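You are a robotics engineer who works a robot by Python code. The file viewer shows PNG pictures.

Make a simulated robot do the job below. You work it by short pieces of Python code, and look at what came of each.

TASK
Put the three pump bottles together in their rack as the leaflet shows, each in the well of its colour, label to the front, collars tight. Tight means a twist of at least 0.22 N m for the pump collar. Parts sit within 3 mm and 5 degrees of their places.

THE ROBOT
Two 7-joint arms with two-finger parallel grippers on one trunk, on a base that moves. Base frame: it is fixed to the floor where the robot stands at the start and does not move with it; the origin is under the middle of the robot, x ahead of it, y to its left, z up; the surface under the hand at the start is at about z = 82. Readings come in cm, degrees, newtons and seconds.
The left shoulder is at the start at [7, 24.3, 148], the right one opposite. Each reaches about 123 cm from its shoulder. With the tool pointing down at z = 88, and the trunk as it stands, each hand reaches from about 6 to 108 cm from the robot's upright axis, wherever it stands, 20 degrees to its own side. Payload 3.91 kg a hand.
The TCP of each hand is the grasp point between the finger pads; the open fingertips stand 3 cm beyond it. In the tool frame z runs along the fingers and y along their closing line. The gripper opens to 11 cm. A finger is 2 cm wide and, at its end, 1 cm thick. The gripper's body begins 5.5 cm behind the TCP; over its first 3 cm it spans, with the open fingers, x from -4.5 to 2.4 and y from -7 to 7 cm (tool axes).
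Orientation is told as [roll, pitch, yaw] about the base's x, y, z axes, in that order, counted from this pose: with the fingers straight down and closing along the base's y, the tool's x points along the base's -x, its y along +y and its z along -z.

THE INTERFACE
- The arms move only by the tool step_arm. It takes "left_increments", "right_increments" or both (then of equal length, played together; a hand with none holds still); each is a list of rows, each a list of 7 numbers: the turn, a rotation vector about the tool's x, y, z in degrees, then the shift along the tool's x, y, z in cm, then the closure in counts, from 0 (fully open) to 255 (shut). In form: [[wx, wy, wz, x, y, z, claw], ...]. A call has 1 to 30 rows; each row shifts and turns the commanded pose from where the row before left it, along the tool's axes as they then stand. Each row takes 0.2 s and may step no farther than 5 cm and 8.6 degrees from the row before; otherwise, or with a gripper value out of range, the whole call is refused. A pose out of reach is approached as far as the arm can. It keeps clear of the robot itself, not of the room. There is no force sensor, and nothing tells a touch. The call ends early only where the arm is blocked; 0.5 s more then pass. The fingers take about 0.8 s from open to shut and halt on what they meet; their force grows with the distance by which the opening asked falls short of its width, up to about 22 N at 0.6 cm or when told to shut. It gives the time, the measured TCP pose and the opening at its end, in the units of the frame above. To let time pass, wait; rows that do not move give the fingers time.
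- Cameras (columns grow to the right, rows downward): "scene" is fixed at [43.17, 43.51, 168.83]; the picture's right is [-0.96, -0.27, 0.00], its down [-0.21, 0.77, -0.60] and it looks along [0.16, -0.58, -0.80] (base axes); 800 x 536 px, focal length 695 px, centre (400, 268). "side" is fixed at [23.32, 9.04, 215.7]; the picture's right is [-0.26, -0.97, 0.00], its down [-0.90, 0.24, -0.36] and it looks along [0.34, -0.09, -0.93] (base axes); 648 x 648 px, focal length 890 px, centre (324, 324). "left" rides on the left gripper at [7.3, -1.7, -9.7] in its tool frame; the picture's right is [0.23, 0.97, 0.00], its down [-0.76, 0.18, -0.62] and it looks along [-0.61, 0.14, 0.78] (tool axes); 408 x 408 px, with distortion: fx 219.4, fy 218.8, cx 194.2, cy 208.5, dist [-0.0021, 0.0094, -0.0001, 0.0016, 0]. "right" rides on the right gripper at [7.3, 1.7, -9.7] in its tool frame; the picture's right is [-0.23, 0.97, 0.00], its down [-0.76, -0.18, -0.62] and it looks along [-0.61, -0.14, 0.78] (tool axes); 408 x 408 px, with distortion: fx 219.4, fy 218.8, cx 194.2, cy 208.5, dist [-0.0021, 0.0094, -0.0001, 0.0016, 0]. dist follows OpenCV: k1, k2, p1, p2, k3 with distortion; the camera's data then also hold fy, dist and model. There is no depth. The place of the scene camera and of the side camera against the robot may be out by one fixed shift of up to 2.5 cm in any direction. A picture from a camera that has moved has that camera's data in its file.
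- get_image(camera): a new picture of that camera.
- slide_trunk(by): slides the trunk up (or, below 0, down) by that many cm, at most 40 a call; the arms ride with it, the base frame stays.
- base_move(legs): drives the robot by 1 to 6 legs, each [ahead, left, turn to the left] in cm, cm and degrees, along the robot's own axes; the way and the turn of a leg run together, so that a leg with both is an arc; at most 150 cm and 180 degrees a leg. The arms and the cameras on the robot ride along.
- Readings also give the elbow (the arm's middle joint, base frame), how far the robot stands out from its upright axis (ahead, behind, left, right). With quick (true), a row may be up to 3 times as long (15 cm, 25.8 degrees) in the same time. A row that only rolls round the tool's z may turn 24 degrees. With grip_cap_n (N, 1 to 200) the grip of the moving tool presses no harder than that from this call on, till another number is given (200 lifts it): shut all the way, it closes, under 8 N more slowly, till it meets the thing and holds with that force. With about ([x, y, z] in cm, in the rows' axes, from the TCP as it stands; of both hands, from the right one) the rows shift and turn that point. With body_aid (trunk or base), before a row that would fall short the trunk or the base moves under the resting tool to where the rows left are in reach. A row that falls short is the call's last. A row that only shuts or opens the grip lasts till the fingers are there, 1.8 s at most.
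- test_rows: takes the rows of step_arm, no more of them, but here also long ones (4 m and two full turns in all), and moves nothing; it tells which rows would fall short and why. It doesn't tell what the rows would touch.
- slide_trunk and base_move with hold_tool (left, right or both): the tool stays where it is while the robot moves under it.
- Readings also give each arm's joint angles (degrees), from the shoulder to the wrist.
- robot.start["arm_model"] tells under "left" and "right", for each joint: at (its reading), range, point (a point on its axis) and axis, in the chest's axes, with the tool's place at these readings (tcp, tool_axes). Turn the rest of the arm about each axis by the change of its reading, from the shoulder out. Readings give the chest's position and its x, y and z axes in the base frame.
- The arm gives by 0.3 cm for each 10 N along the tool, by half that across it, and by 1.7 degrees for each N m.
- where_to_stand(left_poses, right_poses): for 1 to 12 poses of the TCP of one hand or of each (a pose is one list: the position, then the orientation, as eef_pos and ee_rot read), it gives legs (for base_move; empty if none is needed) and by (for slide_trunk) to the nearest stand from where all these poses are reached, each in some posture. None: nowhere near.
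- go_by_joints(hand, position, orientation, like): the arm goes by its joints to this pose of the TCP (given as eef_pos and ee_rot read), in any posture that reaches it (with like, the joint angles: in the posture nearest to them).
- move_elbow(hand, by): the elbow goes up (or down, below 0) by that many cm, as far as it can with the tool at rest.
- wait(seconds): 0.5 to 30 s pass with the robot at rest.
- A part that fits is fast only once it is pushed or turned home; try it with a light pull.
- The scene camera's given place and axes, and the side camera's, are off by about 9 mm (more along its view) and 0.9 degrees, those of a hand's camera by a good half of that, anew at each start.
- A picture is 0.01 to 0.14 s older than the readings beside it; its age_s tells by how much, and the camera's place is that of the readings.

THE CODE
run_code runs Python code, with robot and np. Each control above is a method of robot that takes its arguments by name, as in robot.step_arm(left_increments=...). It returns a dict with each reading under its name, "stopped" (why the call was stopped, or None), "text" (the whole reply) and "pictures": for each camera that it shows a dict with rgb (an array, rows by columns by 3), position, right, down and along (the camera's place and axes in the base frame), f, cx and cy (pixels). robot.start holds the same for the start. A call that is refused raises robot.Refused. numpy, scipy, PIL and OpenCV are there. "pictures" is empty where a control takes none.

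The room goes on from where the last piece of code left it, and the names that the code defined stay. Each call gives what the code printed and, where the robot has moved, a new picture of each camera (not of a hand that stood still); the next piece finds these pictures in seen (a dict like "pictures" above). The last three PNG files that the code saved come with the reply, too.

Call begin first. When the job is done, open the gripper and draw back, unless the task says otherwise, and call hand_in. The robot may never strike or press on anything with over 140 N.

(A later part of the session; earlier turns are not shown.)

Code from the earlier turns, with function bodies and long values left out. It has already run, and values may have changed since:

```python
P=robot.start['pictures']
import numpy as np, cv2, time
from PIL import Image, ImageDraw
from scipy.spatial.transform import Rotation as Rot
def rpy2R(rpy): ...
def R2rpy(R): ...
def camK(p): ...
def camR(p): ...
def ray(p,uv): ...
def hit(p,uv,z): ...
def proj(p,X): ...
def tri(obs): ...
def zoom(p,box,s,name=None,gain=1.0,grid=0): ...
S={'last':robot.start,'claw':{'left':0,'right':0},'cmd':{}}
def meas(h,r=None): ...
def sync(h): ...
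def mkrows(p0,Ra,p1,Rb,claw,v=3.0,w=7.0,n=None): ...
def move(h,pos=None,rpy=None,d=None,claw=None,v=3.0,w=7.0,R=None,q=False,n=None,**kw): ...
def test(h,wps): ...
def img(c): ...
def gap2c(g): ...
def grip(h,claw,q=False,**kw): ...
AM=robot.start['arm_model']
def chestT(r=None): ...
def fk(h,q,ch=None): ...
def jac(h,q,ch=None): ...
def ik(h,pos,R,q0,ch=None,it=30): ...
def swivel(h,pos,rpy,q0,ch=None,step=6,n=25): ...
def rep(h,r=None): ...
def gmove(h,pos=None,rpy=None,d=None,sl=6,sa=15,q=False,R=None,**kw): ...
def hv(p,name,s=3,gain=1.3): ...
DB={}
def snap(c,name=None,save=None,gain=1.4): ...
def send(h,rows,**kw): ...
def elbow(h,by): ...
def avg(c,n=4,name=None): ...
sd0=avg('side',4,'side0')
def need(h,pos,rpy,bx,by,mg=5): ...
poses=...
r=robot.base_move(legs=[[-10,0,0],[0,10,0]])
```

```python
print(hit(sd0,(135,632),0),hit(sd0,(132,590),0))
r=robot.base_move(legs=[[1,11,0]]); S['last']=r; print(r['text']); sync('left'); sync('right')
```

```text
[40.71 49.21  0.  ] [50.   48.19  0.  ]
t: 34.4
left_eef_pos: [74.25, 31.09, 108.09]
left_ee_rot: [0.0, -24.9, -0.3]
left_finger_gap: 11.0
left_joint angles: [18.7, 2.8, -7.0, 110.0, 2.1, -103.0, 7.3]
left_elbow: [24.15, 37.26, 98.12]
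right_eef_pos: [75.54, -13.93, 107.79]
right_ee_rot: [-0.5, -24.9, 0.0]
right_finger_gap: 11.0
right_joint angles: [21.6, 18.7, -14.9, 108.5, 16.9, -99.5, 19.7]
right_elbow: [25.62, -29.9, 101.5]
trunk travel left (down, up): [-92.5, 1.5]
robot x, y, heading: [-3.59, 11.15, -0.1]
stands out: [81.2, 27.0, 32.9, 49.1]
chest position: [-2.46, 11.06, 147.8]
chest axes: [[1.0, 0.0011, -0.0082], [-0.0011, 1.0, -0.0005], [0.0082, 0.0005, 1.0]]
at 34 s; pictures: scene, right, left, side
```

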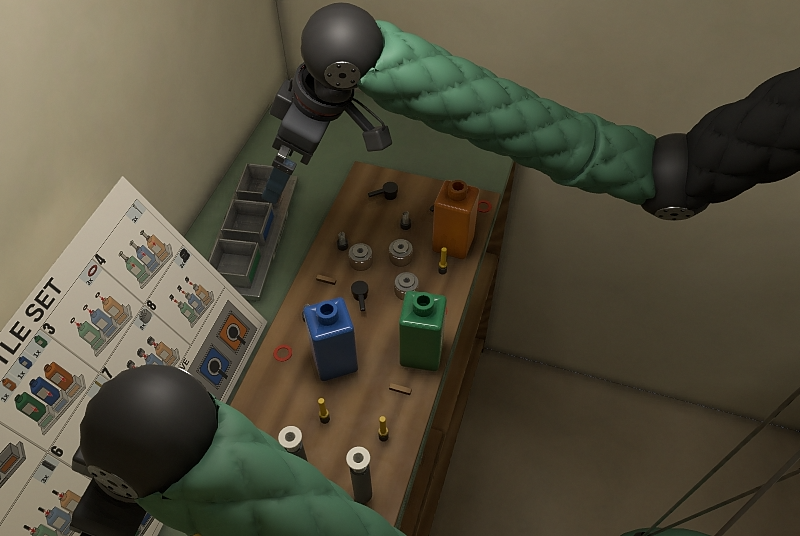

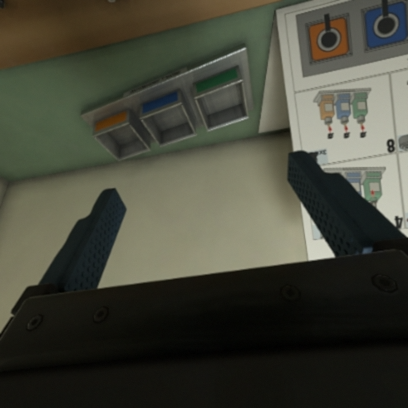

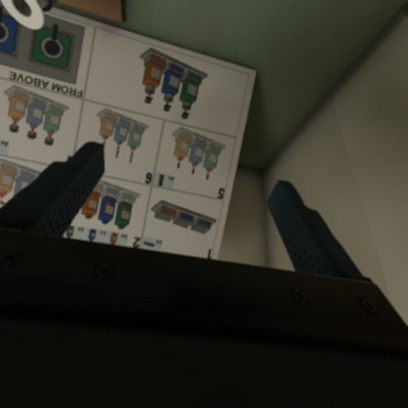

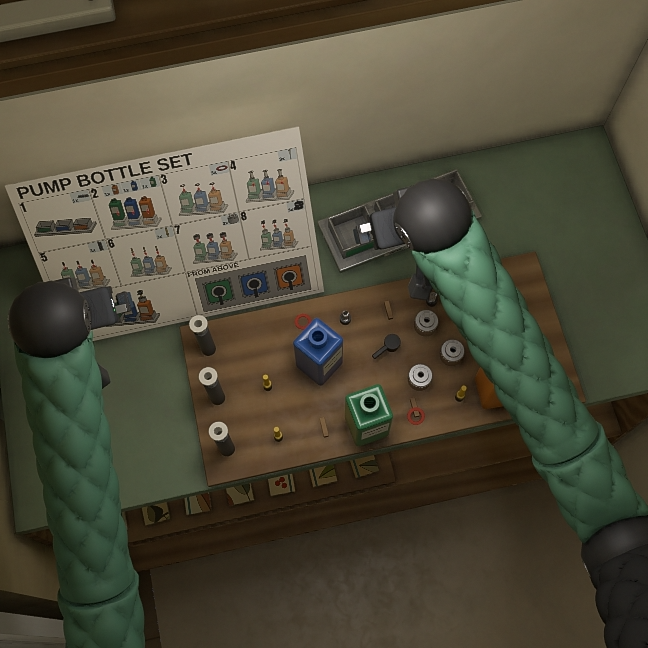

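```python
lib = r'''
def gmove(h,pos=None,rpy=None,d=None,sl=8,sa=21,q=False,R=None,**kw):
    "guarded: in pieces, watching the elbow"
    p0,Ra=S['cmd'][h]
    p1=p0.copy() if pos is None else np.array([p0[i] if pos[i] is None else pos[i] for i in range(3)],float)
    if d is not None: p1=p1+np.array(d,float)
    Rb=R if R is not None else (Ra if rpy is None else rpy2R(rpy))
    rv=Rot.from_matrix(Ra.T@Rb).as_rotvec(degrees=True)
    n=int(max(1,np.ceil(np.linalg.norm(p1-p0)/sl),np.ceil(np.linalg.norm(rv)/sa)))
    for i in range(1,n+1):
        e0=S['last'][h+'_elbow'][1]
        r=move(h,p0+(p1-p0)*i/n,R=Ra@Rot.from_rotvec(rv*i/n,degrees=True).as_matrix(),q=(q or i<n),**kw)
        e1=r[h+'_elbow'][1]; en=e1+(e1-e0)*(i<n)
        if (en>40.5 and e1>e0+.2) or (en<-45 and e1<e0-.2):
            rep(h); raise RuntimeError('elbow near the wall')
    return r
def snap(c,name=None,save=None,gain=1.4,n=1):
    ps=[robot.get_image(camera=c)['pictures'][c] for _ in range(n)]; p=dict(ps[-1])
    if n>1: p['rgb']=np.mean([q['rgb'] for q in ps],0).round().astype(np.uint8)
    p['cam']=c; p['meas']={h:meas(h) for h in('left','right')}; p['cmd']=dict(S['cmd']); p['gap']={h:S['last'][h+'_finger_gap'] for h in('left','right')}
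    if name: DB[name]=p
    if save: hv(p,save,gain=gain)
    return p
def wait(s=0.5):
    r=robot.wait(seconds=s); S['last']=r; return r
def sheet(names,fn,cols=4,gain=1.4):
    ims=[np.rot90((255*(DB[n]['rgb'][:300]/255.)**(1/gain)).astype(np.uint8),2) for n in names]
    while len(ims)%cols: ims.append(ims[0]*0)
    Image.fromarray(np.vstack([np.hstack(ims[i:i+cols]) for i in range(0,len(ims),cols)])).save(fn)
'''
open('lib6.py','w').write(lib); exec(lib)
CP=[(76,-14,106,0,-10,0),(80,-18,101,0,0,0),(80,-12,102,0,0,40),(78,-6,103,0,0,80),(78,0,104,0,-10,30),(76,5,104,0,-10,0),(80,8,103,0,-5,-40),(82,8,104,0,0,-80),(74,2,105,-15,-15,-20),(72,0,105,15,-20,0),(82,2,102,0,-20,0),(76,-5,104,0,5,-15)]
for i,c in enumerate(CP):
    gmove('right',c[:3],c[3:],q=True); wait(0.5); rep('right')
    p=snap('right',f'c{i}',n=2)
    tp,tR=meas('right'); cp,cR=S['cmd']['right']
    print('   mount by meas',tR.T@(p['position']-tp),Rot.from_matrix(tR.T@camR(p).T).as_rotvec(degrees=True),' by cmd',cR.T@(p['position']-cp),Rot.from_matrix(cR.T@camR(p).T).as_rotvec(degrees=True))
sheet([f'c{i}' for i in range(12)],'a.png')
```

```text
t=36.5 right pos [ 75.92 -14.12 106.01] rot [  0.5 -10.2  -0.3] gap 11.0 | err [-0.08 -0.12  0.01] [ 0.5 -0.2 -0.2] | j [26, 17, -15, 101, 22, -111, 19] elb [29, -28, 103]
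   mount by meas [ 7.28  1.93 -9.89] [-27.38 -34.48  98.51]  by cmd [ 7.38  1.77 -9.9 ] [-27.81 -34.35  98.93]
t=38.1 right pos [ 79.86 -18.01 100.89] rot [ 0.2  0.1 -0.1] gap 11.0 | err [-0.14 -0.01 -0.11] [ 0.2  0.1 -0.1] | j [30, 17, -15, 87, 24, -112, 15] elb [33, -29, 105]
   mount by meas [  7.38   1.87 -10.03] [-27.39 -34.45  98.73]  by cmd [ 7.5   1.84 -9.94] [-27.42 -34.24  98.91]
t=40.8 right pos [ 79.96 -12.05 102.01] rot [ 0.3  0.3 40.1] gap 11.0 | err [-0.04 -0.05  0.01] [0.  0.4 0.1] | j [34, 20, -26, 88, 32, -110, -15] elb [35, -31, 108]
   mount by meas [ 7.17  1.88 -9.9 ] [-27.37 -34.73  98.82]  by cmd [ 7.18  1.8  -9.96] [-27.33 -34.23  98.88]
t=43.4 right pos [ 77.99  -6.03 103.18] rot [ 0.2 -0.1 80.1] gap 11.0 | err [-0.01 -0.03  0.18] [0.1 0.2 0.1] | j [39, 24, -39, 91, 42, -107, -43] elb [37, -34, 111]
   mount by meas [ 7.16  1.86 -9.88] [-27.26 -34.49  98.72]  by cmd [  7.21   1.81 -10.05] [-27.51 -34.36  98.68]
t=47.0 right pos [ 77.95  -0.01 104.31] rot [  0.2 -10.   29.9] gap 11.0 | err [-0.05 -0.01  0.31] [ 0.2  0.1 -0.1] | j [32, 15, -29, 95, 29, -106, 3] elb [34, -25, 105]
   mount by meas [ 7.33  1.88 -9.84] [-27.39 -34.41  98.83]  by cmd [  7.32   1.88 -10.16] [-27.5  -34.29  98.99]
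t=50.0 right pos [ 75.73   4.98 104.15] rot [  0.2 -10.    0.1] gap 11.0 | err [-0.27 -0.02  0.15] [0.2 0.  0.1] | j [29, 7, -27, 97, 15, -110, 30] elb [32, -18, 103]
   mount by meas [ 7.27  1.71 -9.93] [-27.35 -34.53  98.72]  by cmd [  7.52   1.64 -10.13] [-27.52 -34.31  98.71]
t=52.8 right pos [ 79.83   8.08 103.33] rot [  0.   -4.8 -39.9] gap 11.0 | err [-0.17  0.08  0.33] [0.1 0.2 0.1] | j [32, -4, -20, 86, 3, -114, 60] elb [35, -8, 104]
   mount by meas [ 7.39  1.67 -9.68] [-27.38 -34.56  98.7 ]  by cmd [  7.51   1.6  -10.05] [-27.23 -34.38  98.64]
t=56.1 right pos [ 81.82   7.98 104.23] rot [ -0.3   0.1 -80. ] gap 11.0 | err [-0.18 -0.02  0.23] [0.  0.3 0. ] | j [33, -12, -8, 81, -6, -115, 91] elb [35, -1, 106]
   mount by meas [ 7.44  1.59 -9.9 ] [-27.52 -34.34  98.62]  by cmd [  7.44   1.46 -10.13] [-27.22 -34.52  98.53]
t=60.3 right pos [ 79.16   5.98 104.36] rot [ -2.9  -6.2 -60.7] gap 11.0 | err [-0.17 -0.02  0.03] [0.5 0.1 0. ] | j [67, 25, -82, 86, 65, -92, 121] elb [50, -33, 129]
Traceback (most recent call last):
  File "code19", line 35, in <module>
    gmove('right',c[:3],c[3:],q=True); wait(0.5); rep('right')
    ~~~~~^^^^^^^^^^^^^^^^^^^^^^^^^^^^
RuntimeError: elbow near the wall
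at 60 s; pictures: scene, right, side
```

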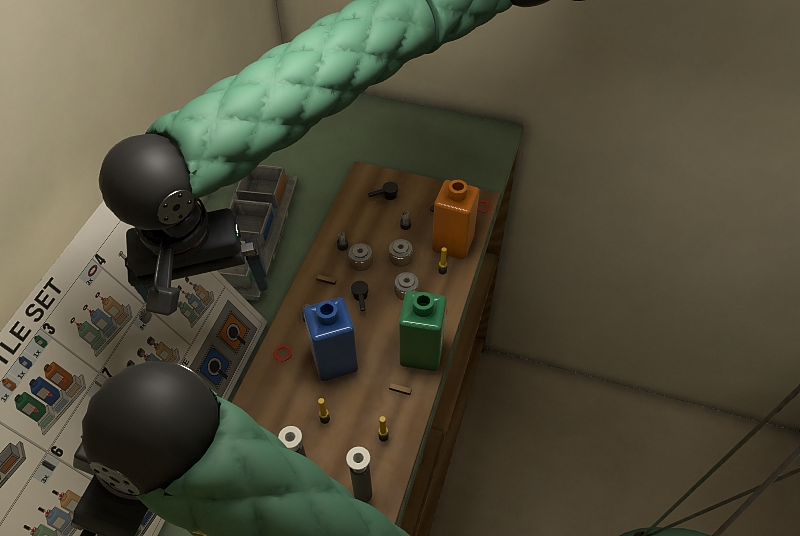

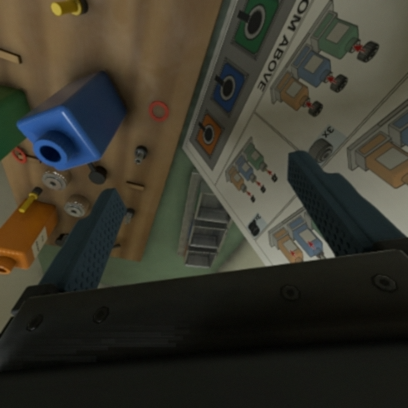

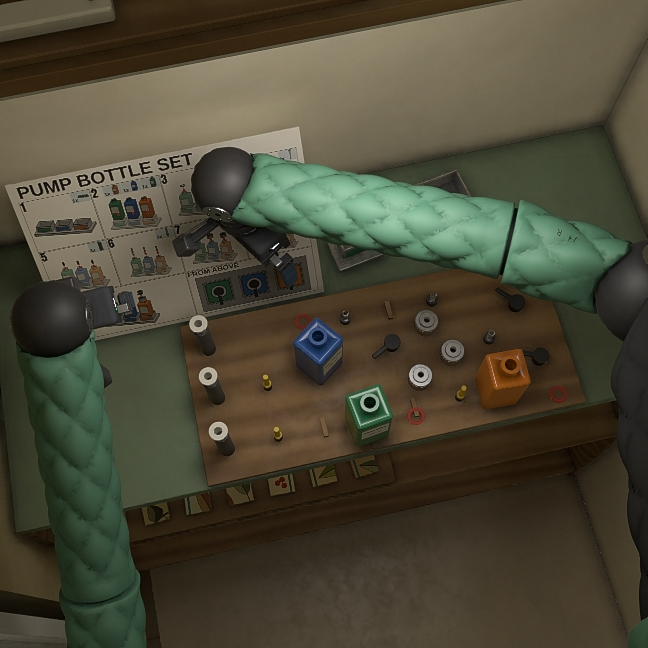

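```python
def simpath(h,q0,p0,Ra,p1,Rb,step=1.0,ast=3):
    ch=chestT(); pm,Rm,_,_=fk(h,q0,ch); off=pm-p0; dR=Rm@Ra.T
    rv=Rot.from_matrix(Ra.T@Rb).as_rotvec(degrees=True)
    n=int(max(1,np.ceil(np.linalg.norm(p1-p0)/step),np.ceil(np.linalg.norm(rv)/ast))); q=np.array(q0,float); Q=[];E=[]
    for i in range(1,n+1):
        q,e=ik(h,p0+(p1-p0)*i/n+off,dR@Ra@Rot.from_rotvec(rv*i/n,degrees=True).as_matrix(),q,ch); Q.append(q.copy()); E.append(fk(h,q,ch)[2][3])
    return np.array(Q),np.array(E)
J=[[26,17,-15,101,22,-111,19],[30,17,-15,87,24,-112,15],[34,20,-26,88,32,-110,-15],[39,24,-39,91,42,-107,-43],[32,15,-29,95,29,-106,3],[29,7,-27,97,15,-110,30],[32,-4,-20,86,3,-114,60],[33,-12,-8,81,-6,-115,91]]
for i in range(7):
    Q,E=simpath('right',J[i],np.array(CP[i][:3],float),rpy2R(CP[i][3:]),np.array(CP[i+1][:3],float),rpy2R(CP[i+1][3:]))
    print(np.round(Q[-1]),J[i+1])
def hitx(p,uv,x):
    v=ray(p,uv);o=np.array(p['position']);return o+v*(x-o[0])/v[0]
print('sill',hitx(sd0,(0,97),96),hitx(sd0,(550,0),96),hitx(sd0,(550,0),90))
for pos in [(87,-29,104),(56,-30,100),(55,-6,100),(56,15,108)]:
    print(pos)
    for q,e,m in swivel('right',pos,[0,0,0],[60,25,-82,86,65,-92,60],step=25,n=9):
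        if m>0: print('   ',np.round(q).astype(int),e,round(m))
```

```text
[  30.   17.  -15.   87.   25. -112.   15.] [30, 17, -15, 87, 24, -112, 15]
[  34.   20.  -26.   88.   32. -110.  -15.] [34, 20, -26, 88, 32, -110, -15]
[  37.   22.  -36.   91.   39. -108.  -44.] [39, 24, -39, 91, 42, -107, -43]
[  32.   14.  -29.   95.   28. -105.    2.] [32, 15, -29, 95, 29, -106, 3]
[  29.    7.  -27.   96.   16. -111.   30.] [29, 7, -27, 97, 15, -110, 30]
[  32.   -4.  -19.   86.    2. -114.   61.] [32, -4, -20, 86, 3, -114, 60]
[  33.  -12.   -8.   82.   -6. -116.   90.] [33, -12, -8, 81, -6, -115, 91]
sill [ 96.    30.76 123.74] [ 96.   -41.71 119.27] [ 90.   -37.52 127.23]
(87, -29, 104)
    [ 101   33 -144   72  120  -50   23] [ 49.49 -41.09 153.84] 3
    [  94   39 -128   72  106  -58   27] [ 47.26 -45.08 148.82] 19
    [  85   43 -111   72   95  -66   29] [ 45.09 -47.58 143.08] 36
    [ 75  44 -93  72  84 -74  28] [ 43.12 -48.54 137.06] 41
    [ 65  43 -75  72  73 -82  27] [ 41.4  -48.03 130.93] 33
    [ 55  40 -57  72  63 -90  24] [ 39.95 -45.97 124.78] 25
    [ 47  35 -40  72  50 -97  19] [ 38.9  -42.2  118.89] 18
    [  42   27  -24   72   37 -104   12] [ 38.41 -36.77 113.87] 11
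    [  39   19  -10   72   22 -109    3] [ 38.59 -30.1  110.33] 6
    [  39   10    4   72    6 -111   -7] [ 39.45 -22.79 108.67] 4
    [  40    1   17   72  -11 -110  -17] [ 40.91 -15.42 108.99] 5
    [  44   -7   30   72  -27 -107  -27] [ 42.88  -8.47 111.29] 8
    [  49  -14   45   72  -42 -102  -35] [ 45.22  -2.48 115.45] 9
(56, -30, 100)
    [  96   64 -133  115   75  -55   55] [ 29.61 -60.84 148.27] 14
    [  82   68 -115  115   72  -62   52] [ 26.32 -62.3  143.09] 29
    [ 67  69 -97 115  70 -68  50] [ 23.72 -62.81 138.64] 29
    [ 51  69 -78 115  67 -74  48] [ 21.39 -62.73 134.34] 29
    [ 36  67 -60 115  64 -80  45] [ 19.01 -62.   129.57] 29
    [ 23  62 -42 115  60 -87  41] [ 16.34 -60.16 123.65] 28
    [ 12  54 -26 115  54 -96  35] [ 13.49 -56.27 116.23] 19
    [   6   43  -13  115   45 -105   27] [ 11.21 -49.56 108.23] 10
    [   4   30   -2  115   34 -114   16] [ 10.32 -40.56 101.47] 1
(55, -6, 100)
    [ 104   30 -145  118   76  -42   88] [ 50.36 -38.83 156.48] 2
    [  94   40 -131  118   72  -55   83] [ 46.81 -45.71 148.33] 16
    [  81   46 -115  118   68  -66   79] [ 42.84 -49.67 140.19] 26
    [ 67  48 -98 118  64 -76  74] [ 38.79 -51.38 132.49] 26
    [ 53  48 -81 118  60 -85  70] [ 34.64 -51.31 125.08] 26
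    [ 39  45 -64 118  54 -94  64] [ 30.23 -49.46 117.65] 21
    [  27   39  -49  118   47 -103   56] [ 25.51 -45.47 110.23] 12
    [  18   31  -35  118   38 -111   47] [ 20.79 -39.05 103.44] 4
(56, 15, 108)
    [ 117    0 -146  113  103  -31   91] [ 52.95 -11.46 169.36] 1
    [ 108   10 -136  113   93  -45   94] [ 55.   -20.41 162.35] 11
    [  98   19 -123  113   85  -59   94] [ 55.27 -27.73 153.03] 24
    [  86   24 -109  113   78  -72   92] [ 53.75 -32.43 142.8 ] 31
    [ 72  27 -95 113  71 -85  88] [ 50.79 -34.46 132.55] 30
    [ 59  26 -80 113  63 -97  83] [ 46.66 -33.98 122.78] 18
    [  47   23  -66  113   54 -108   76] [ 41.58 -31.09 113.89] 7
at 60 s; pictures: none, as the robot has not moved
```

```python
lib = r'''
def badness(h,Q,E):
    rg=np.array(AM[h]['range']); m=np.minimum(Q-rg[:,0],rg[:,1]-Q)
    b=max(0,7-m[:,5].min())+max(0,-4-Q[:,1].min())+max(0,8-np.delete(m,[1,5],1).min())
    b+= 2*max(0,-44-E[:,1].min()) if h=='right' else 2*max(0,E[:,1].max()-40)
    return b
def elbow_opts(h):
    q0=np.array(S['last'][h+'_joint angles'],float); ch=chestT(); p,R,pts,_=fk(h,q0,ch)
    L=swivel(h,p,R2rpy(R),q0,ch,step=7,n=14); sg=-1 if h=='right' else 1
    low=min(range(len(L)),key=lambda i:L[i][1][2])
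    if low in(0,len(L)-1): keep=L
    else: keep=L[:low+1] if sg*L[0][1][1]>sg*L[-1][1][1] else L[low:]
    return q0,pts[3],keep
def go(h,pos=None,rpy=None,d=None,R=None,q=False,fix=True,depth=0,**kw):
    "checked move: simulates the joints, shifts the elbow first if that is needed"
    p0,Ra=S['cmd'][h]
    p1=p0.copy() if pos is None else np.array([p0[i] if pos[i] is None else pos[i] for i in range(3)],float)
    if d is not None: p1=p1+np.array(d,float)
    Rb=R if R is not None else (Ra if rpy is None else rpy2R(rpy))
    q0=np.array(S['last'][h+'_joint angles'],float)
    Q,E=simpath(h,q0,p0,Ra,p1,Rb,2,6); b=badness(h,Q,E)
    if b>0.5 and fix:
        q0,e0,keep=elbow_opts(h); best=None
        for qq,e,m in sorted(keep,key=lambda t:abs(t[1][2]-e0[2])):
            mid=[t for t in keep if min(e[2],e0[2])<=t[1][2]<=max(e[2],e0[2])]
            if mid and (min(t[1][1] for t in mid)<-44.5 if h=='right' else max(t[1][1] for t in mid)>40.5): continue
            if m<2: continue
            Q2,E2=simpath(h,qq,p0,Ra,p1,Rb,3,9); b2=badness(h,Q2,E2)
            if best is None or b2<best[0]-1e-6: best=(b2,e[2]-e0[2])
            if b2==0: break
        if best and best[0]<=0.5:
            if abs(best[1])>0.3: S['last']=robot.move_elbow(hand=h,by=float(best[1]))
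        elif depth<3 and (np.linalg.norm(p1-p0)>4 or Rot.from_matrix(Ra.T@Rb).magnitude()>0.3):
            rv=Rot.from_matrix(Ra.T@Rb).as_rotvec()
            go(h,(p0+p1)/2,R=Ra@Rot.from_rotvec(rv/2).as_matrix(),q=True,depth=depth+1,**kw)
            return go(h,p1,R=Rb,q=q,depth=depth+1,**kw)
        elif best and best[0]<3:
            if abs(best[1])>0.3: S['last']=robot.move_elbow(hand=h,by=float(best[1]))
        else: raise RuntimeError(f'no good posture {b} {best} j6 {Q[:,5].min()} elb {E[:,1].min()} {E[:,1].max()}')
    elif b>4: raise RuntimeError(f'bad posture {b} j {Q[-1]} elb {E[-1]}')
    return move(h,p1,R=Rb,q=q,**kw)
def chk(h,wps):
    p0,Ra=S['cmd'][h]; q0=np.array(S['last'][h+'_joint angles'],float); ch=chestT()
    for pos,rpy in wps:
        p1=np.array(pos,float);Rb=rpy2R(rpy); Q,E=simpath(h,q0,p0,Ra,p1,Rb,2,6)
        print(pos,rpy,'j',np.round(Q[-1]),'elb',np.round(E[-1]),'bad',round(badness(h,Q,E),1)); q0,p0,Ra=Q[-1],p1,Rb
'''
import inspect
lib+='''
def simpath(h,q0,p0,Ra,p1,Rb,step=1.0,ast=3):
    ch=chestT(); pm,Rm,_,_=fk(h,q0,ch); off=pm-p0; dR=Rm@Ra.T
    rv=Rot.from_matrix(Ra.T@Rb).as_rotvec(degrees=True)
    n=int(max(1,np.ceil(np.linalg.norm(p1-p0)/step),np.ceil(np.linalg.norm(rv)/ast))); q=np.array(q0,float); Q=[];E=[]
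    for i in range(1,n+1):
        q,e=ik(h,p0+(p1-p0)*i/n+off,dR@Ra@Rot.from_rotvec(rv*i/n,degrees=True).as_matrix(),q,ch); Q.append(q.copy()); E.append(fk(h,q,ch)[2][3])
    return np.array(Q),np.array(E)
'''
open('lib7.py','w').write(lib); exec(lib)
chk('left',[([76,28,118],[0,-85,0])])
go('left',[76,28,118],[0,-85,0])
p=snap('left','shelf','a.png',gain=1.6)
zoom(P['side'],(0,0,648,160),2,'b.png',gain=1.6)
```

```text
[76, 28, 118] [0, -85, 0] j [  7.   2. -10. 118. -14. -41.  14.] elb [14. 36. 95.] bad 0
t=63.2 left pos [ 76.03  28.08 117.95] rot [ -0.5 -85.    0.4] gap 11.0 | err [ 0.03  0.08 -0.05] [-0.  -0.  -0.1] | j [7, 2, -10, 118, -14, -41, 14] elb [14, 36, 95]
at 63 s; pictures: scene, left, side, a.png, b.png
```

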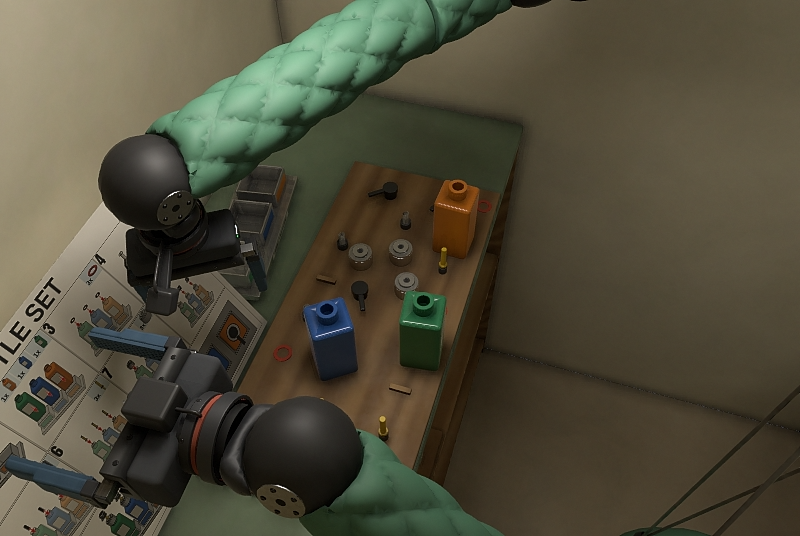

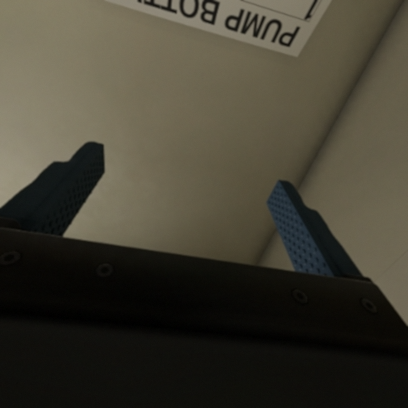

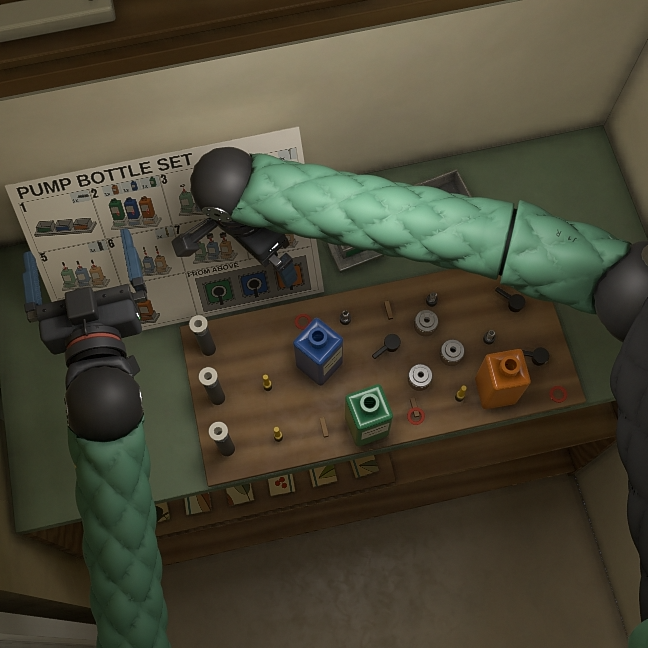

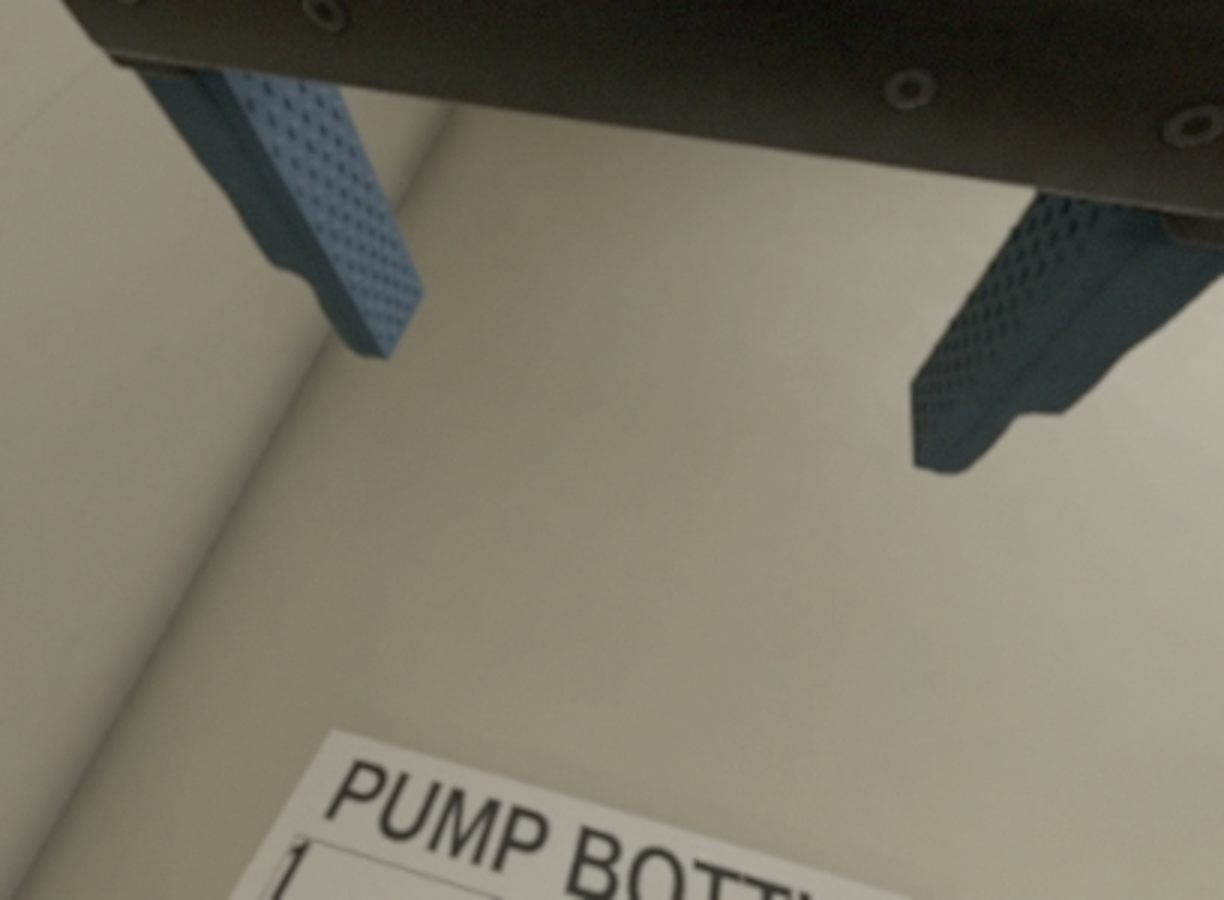

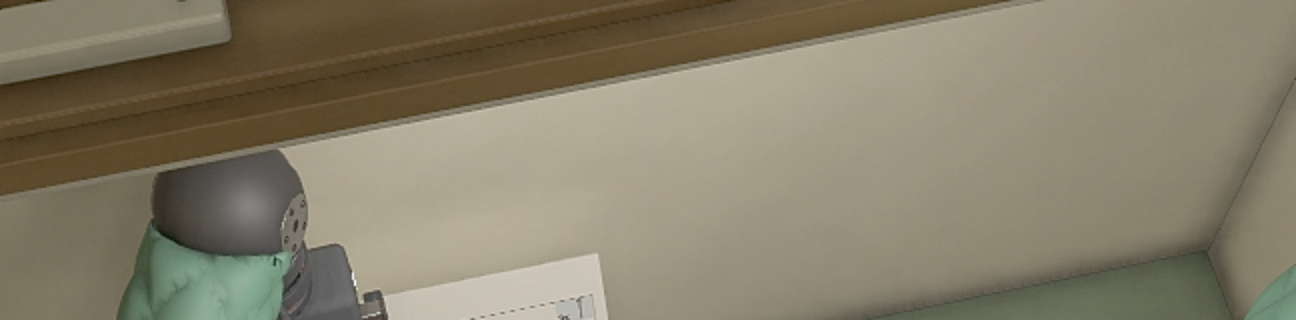

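```python
print(hitx(DB['shelf'],(150,240),96),hitx(DB['shelf'],(70,230),96))
go('left',[70,34,104],[0,-50,0])
wait(.5); snap('right','c8',n=2)
CP+= [(74,-20,104,-12,-12,10),(80,-24,99,0,-5,-30),(82,-22,97,0,0,30)]
for i,c in list(enumerate(CP))[8:]:
    go('right',c[:3],c[3:],q=True); wait(0.5); rep('right')
    p=snap('right',f'c{i+1}',n=2)
    tp,tR=meas('right'); cp,cR=S['cmd']['right']
    print('   mount by meas',tR.T@(p['position']-tp),Rot.from_matrix(tR.T@camR(p).T).as_rotvec(degrees=True),' by cmd',cR.T@(p['position']-cp),Rot.from_matrix(cR.T@camR(p).T).as_rotvec(degrees=True))
sheet([f'c{i}' for i in range(16)],'a.png')
```

```text
[ 96.    25.23 139.71] [ 96.    11.24 140.31]
t=65.6 left pos [ 69.9   34.15 103.96] rot [  0.  -50.   -0.1] gap 11.0 | err [-0.1   0.15 -0.04] [ 0.  -0.  -0.1] | j [4, 8, -7, 118, 1, -71, 10] elb [10, 42, 95]
t=68.2 right pos [ 73.79   1.93 105.19] rot [-14.7 -14.7 -19.9] gap 11.0 | err [-0.21 -0.07  0.19] [0.4 0.2 0.2] | j [72, 30, -93, 98, 58, -95, 92] elb [50, -37, 133]
   mount by meas [ 7.41  1.75 -9.86] [-27.39 -34.55  98.83]  by cmd [  7.49   1.48 -10.09] [-27.42 -34.03  98.83]
t=72.3 right pos [ 71.82  -0.09 105.24] rot [ 15.3 -19.9   0. ] gap 11.0 | err [-0.18 -0.09  0.24] [0.3 0.1 0.1] | j [93, 39, -123, 109, 60, -41, 83] elb [48, -45, 149]
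   mount by meas [ 7.33  1.63 -9.76] [-27.39 -34.56  98.71]  by cmd [  7.4    1.57 -10.08] [-27.51 -34.25  98.86]
t=74.3 right pos [ 81.74   2.06 102.19] rot [  0.3 -19.8   0.1] gap 11.0 | err [-0.26  0.06  0.19] [0.3 0.2 0.2] | j [93, 26, -125, 92, 67, -50, 80] elb [53, -34, 149]
   mount by meas [ 7.31  1.82 -9.67] [-27.31 -34.71  98.65]  by cmd [ 7.46  1.81 -9.97] [-27.39 -34.26  98.72]
t=76.3 right pos [ 75.9   -4.89 103.95] rot [  0.5   5.1 -14.9] gap 11.0 | err [-0.1   0.11 -0.05] [ 0.5 -0.   0.1] | j [93, 33, -121, 92, 96, -61, 70] elb [50, -41, 148]
   mount by meas [ 7.35  1.78 -9.94] [-27.25 -34.47  98.68]  by cmd [ 7.45  1.76 -9.91] [-27.53 -33.95  98.78]
Traceback (most recent call last):
  File "code22", line 7, in <module>
    go('right',c[:3],c[3:],q=True); wait(0.5); rep('right')
    ~~^^^^^^^^^^^^^^^^^^^^^^^^^^^^
RuntimeError: no good posture 8.164117550960384 None j6 -61.24795494581355 elb -48.08205877548019 -46.943574539654435
at 79 s; pictures: scene, right, left, side
```

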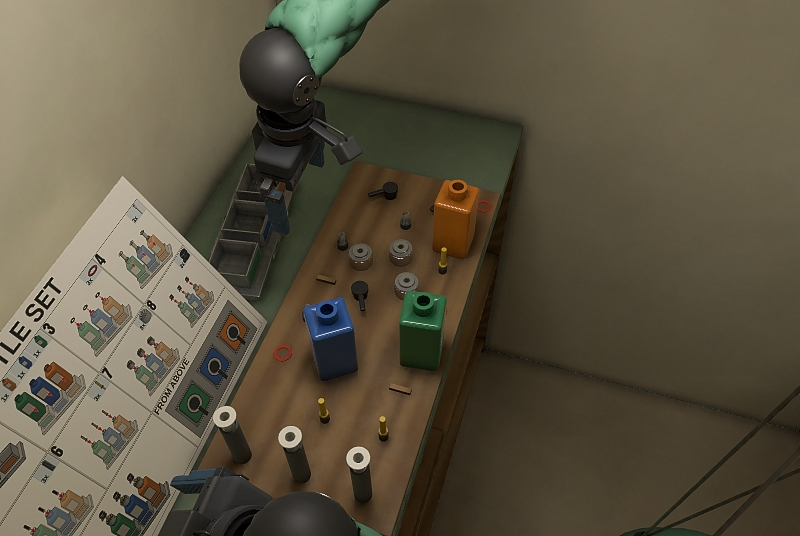

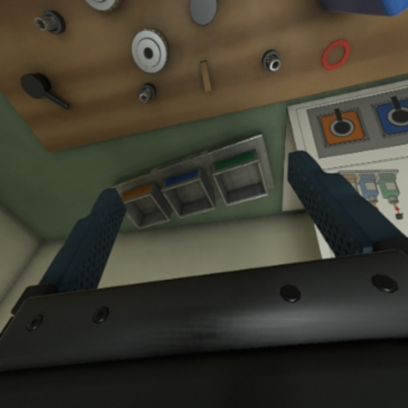

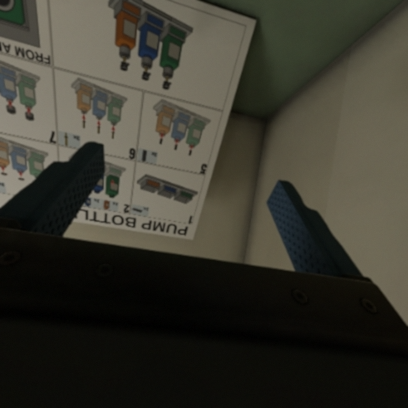

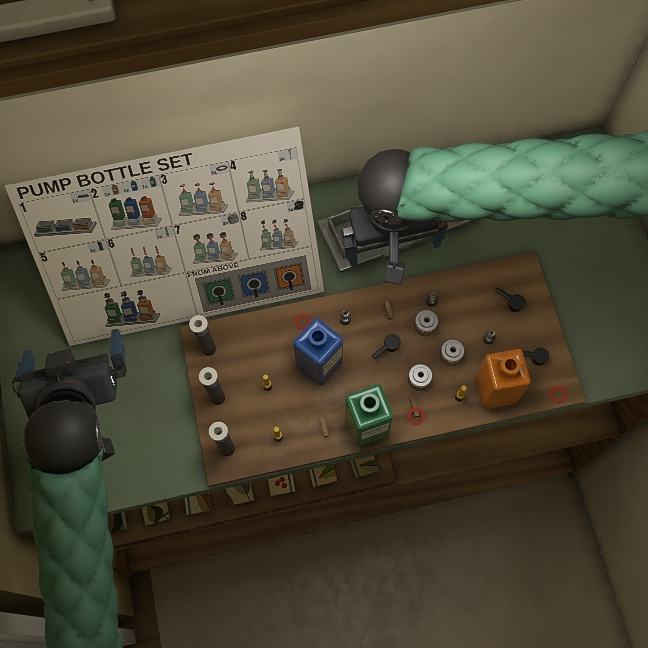

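```python
print(S['last']['text'])
chk('right',[([80,2,104],[0,-5,0])])
move('right',[80,2,104],[0,-5,0])
q0,e0,keep=elbow_opts('right')
for q,e,m in keep: print(np.round(q),e,round(m))
q0,e0,keep=elbow_opts('left')
print(e0)
for q,e,m in keep: print(np.round(q),e,round(m))
```

```text
t: 78.8
left_eef_pos: [69.95, 33.95, 104.04]
left_ee_rot: [0.0, -50.0, -0.2]
left_finger_gap: 11.0
left_joint angles: [3.7, 8.4, -7.0, 118.2, 0.9, -70.8, 10.5]
left_elbow: [10.47, 42.6, 94.36]
right_eef_pos: [74.84, -12.74, 103.96]
right_ee_rot: [-4.7, -3.7, -2.9]
right_finger_gap: 11.0
right_joint angles: [94.3, 39.7, -123.1, 98.6, 81.9, -61.9, 64.7]
right_elbow: [46.76, -45.46, 148.97]
right joints allow a turn about the tool's z of: [110.0, -230.0]
trunk travel left (down, up): [-92.5, 1.5]
robot x, y, heading: [-3.6, 11.11, -0.2]
stands out: [83.6, 27.0, 38.5, 66.5]
chest position: [-2.44, 10.66, 147.72]
chest axes: [[1.0, 0.0005, -0.0082], [-0.0005, 1.0, 0.0015], [0.0082, -0.0015, 1.0]]
[80, 2, 104] [0, -5, 0] j [  91.   27. -118.   89.   86.  -60.   64.] elb [ 53. -36. 147.] bad 1.2
t=81.0 right pos [ 79.88   2.17 104.26] rot [ 0.2 -5.  -0.1] gap 11.0 | err [-0.12  0.17  0.26] [ 0.2 -0.  -0.1] | j [90, 28, -117, 90, 85, -60, 64] elb [53, -35, 147]
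[ 113.    1. -163.   89.  137.  -25.   45.] [ 54.15 -13.13 165.97] -16
[ 112.    3. -160.   89.  132.  -26.   48.] [ 54.32 -14.76 165.44] -13
[ 112.    5. -158.   89.  127.  -28.   51.] [ 54.47 -16.5  164.78] -11
[ 111.    7. -155.   89.  122.  -30.   54.] [ 54.59 -18.34 163.97] -8
[ 110.    9. -153.   89.  118.  -33.   57.] [ 54.67 -20.28 162.98] -6
[ 108.   11. -149.   89.  113.  -35.   59.] [ 54.7  -22.27 161.8 ] -2
[ 107.   14. -146.   89.  109.  -38.   61.] [ 54.67 -24.28 160.42] 1
[ 105.   16. -142.   89.  105.  -41.   62.] [ 54.58 -26.27 158.85] 5
[ 103.   18. -139.   89.  101.  -44.   63.] [ 54.41 -28.18 157.11] 8
[ 101.   20. -135.   89.   98.  -47.   64.] [ 54.17 -29.98 155.21] 12
[  98.   23. -130.   89.   94.  -50.   65.] [ 53.86 -31.63 153.19] 17
[  96.   24. -126.   89.   91.  -54.   65.] [ 53.48 -33.12 151.07] 21
[  93.   26. -122.   90.   88.  -57.   65.] [ 53.03 -34.44 148.86] 25
[  90.   28. -117.   90.   85.  -60.   64.] [ 52.53 -35.57 146.61] 30
[  87.   29. -113.   90.   82.  -63.   64.] [ 51.98 -36.52 144.31] 34
[  84.   30. -108.   90.   80.  -66.   64.] [ 51.39 -37.28 141.99] 39
[  81.   31. -103.   90.   77.  -69.   63.] [ 50.75 -37.86 139.66] 44
[ 78.  31. -99.  90.  75. -72.  62.] [ 50.07 -38.27 137.33] 43
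[ 75.  31. -94.  90.  72. -75.  61.] [ 49.36 -38.49 134.99] 40
[ 71.  31. -89.  90.  69. -78.  60.] [ 48.62 -38.55 132.67] 37
[ 68.  31. -84.  90.  67. -81.  59.] [ 47.84 -38.43 130.37] 34
[ 65.  31. -80.  90.  64. -84.  58.] [ 47.03 -38.15 128.08] 31
[ 62.  30. -75.  90.  61. -86.  56.] [ 46.2  -37.68 125.82] 29
[ 58.  29. -70.  90.  59. -89.  55.] [ 45.34 -37.05 123.59] 26
[ 55.  28. -66.  90.  56. -91.  53.] [ 44.46 -36.24 121.4 ] 24
[ 53.  27. -61.  90.  53. -94.  51.] [ 43.56 -35.25 119.27] 21
[ 50.  26. -57.  90.  50. -96.  49.] [ 42.64 -34.08 117.21] 19
[10.   42.44 94.82]
[ 31.  49. -56. 118.   8. -66.  65.] [ 24.14  74.04 117.05] 26
[ 28.  48. -51. 118.   8. -67.  62.] [ 22.87  73.02 115.  ] 26
[ 24.  46. -47. 118.   7. -67.  58.] [ 21.57  71.78 112.91] 26
[ 21.  43. -42. 118.   7. -68.  55.] [ 20.25  70.32 110.79] 26
[ 18.  41. -38. 118.   6. -68.  51.] [ 18.93  68.6  108.68] 26
[ 15.  38. -34. 118.   6. -68.  47.] [ 17.62  66.63 106.58] 26
[ 13.  35. -30. 118.   5. -69.  42.] [ 16.34  64.39 104.55] 26
[ 11.  32. -26. 118.   5. -69.  38.] [ 15.11  61.89 102.61] 26
[  9.  28. -23. 118.   4. -70.  34.] [ 13.96  59.14 100.8 ] 26
[  7.  24. -19. 118.   4. -70.  29.] [12.9  56.15 99.16] 26
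[  6.  21. -16. 118.   3. -70.  25.] [11.96 52.96 97.72] 26
[  5.  17. -13. 118.   2. -70.  20.] [11.16 49.59 96.5 ] 26
[  4.  13. -10. 118.   2. -70.  15.] [10.5  46.07 95.53] 26
[  4.   8.  -7. 118.   1. -70.  10.] [10.   42.44 94.82] 26
[  3.   4.  -4. 118.   0. -71.   6.] [ 9.67 38.73 94.38] 26
[  3.   0.  -1. 118.  -1. -71.   1.] [ 9.5  34.97 94.23] 23
at 81 s; pictures: scene, right, side
```

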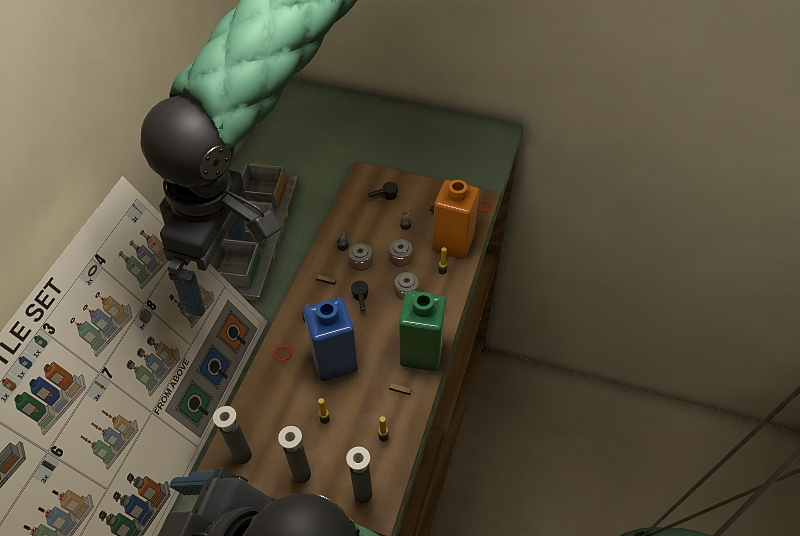

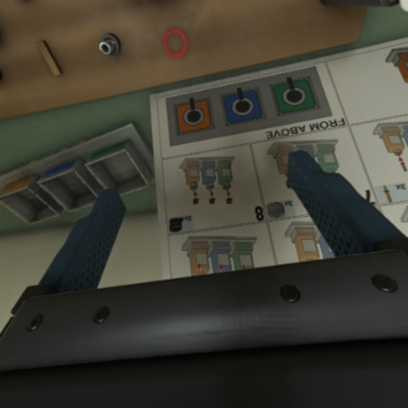

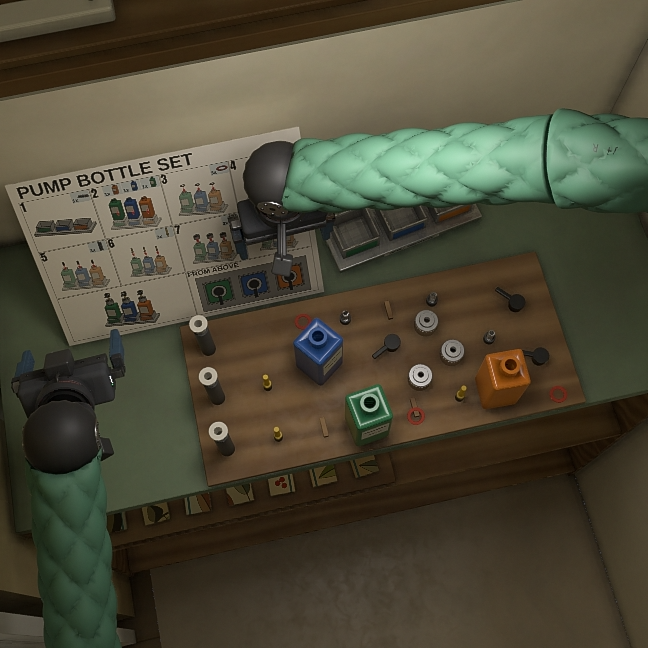

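```python
elbow('right',-18); elbow('right',-15)
move('left',[72,30,104],[0,-50,0]); print(S['last']['stands out'])
src=open('lib7.py').read().replace("    b+= 2*max(0,-44","    b+=0.3*max(0,E[:,2].max()-130)\n    b+= 2*max(0,-44"); open('lib7.py','w').write(src); exec(src)
for i,c in list(enumerate(CP))[12:]:
    go('right',c[:3],c[3:],q=True); wait(0.5); rep('right')
    p=snap('right',f'c{i+1}',n=2)
sheet([f'c{i}' for i in range(16)],'a.png')
```

```text
t=82.7 right pos [ 79.82   2.09 104.07] rot [ 0.2 -5.  -0.1] gap 11.0 | err [-0.18  0.09  0.07] [ 0.2 -0.  -0.1] | j [68, 31, -84, 89, 66, -81, 59] elb [48, -38, 130]
t=84.3 right pos [ 79.85   2.23 104.2 ] rot [ 0.2 -4.9 -0.1] gap 11.0 | err [-0.15  0.23  0.2 ] [ 0.2  0.1 -0.1] | j [46, 23, -50, 89, 44, -100, 46] elb [42, -32, 114]
t=85.8 left pos [ 72.    30.11 103.95] rot [  0.1 -50.   -0.2] gap 11.0 | err [ 0.    0.11 -0.05] [ 0.1 -0.  -0.1] | j [6, 6, -10, 115, -3, -71, 12] elb [13, 40, 95]
[88.3, 27.0, 35.6, 52.5]
t=90.1 right pos [ 73.87 -20.   104.06] rot [-11.6 -12.    9.9] gap 11.0 | err [-0.13  0.    0.06] [ 0.4  0.1 -0. ] | j [27, 33, -29, 104, 27, -103, 21] elb [27, -42, 108]
t=92.3 right pos [ 79.85 -24.    99.  ] rot [  0.   -4.9 -29.8] gap 11.0 | err [-0.15  0.    0.  ] [0.  0.1 0.2] | j [29, 24, -17, 87, 27, -104, 44] elb [30, -34, 106]
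t=94.9 right pos [ 81.72 -22.03  97.05] rot [ 0.3  0.  29.8] gap 11.0 | err [-0.28 -0.03  0.05] [ 0.3  0.1 -0.2] | j [36, 29, -31, 81, 40, -100, -8] elb [34, -38, 111]
at 95 s; pictures: scene, right, left, side, a.png
```

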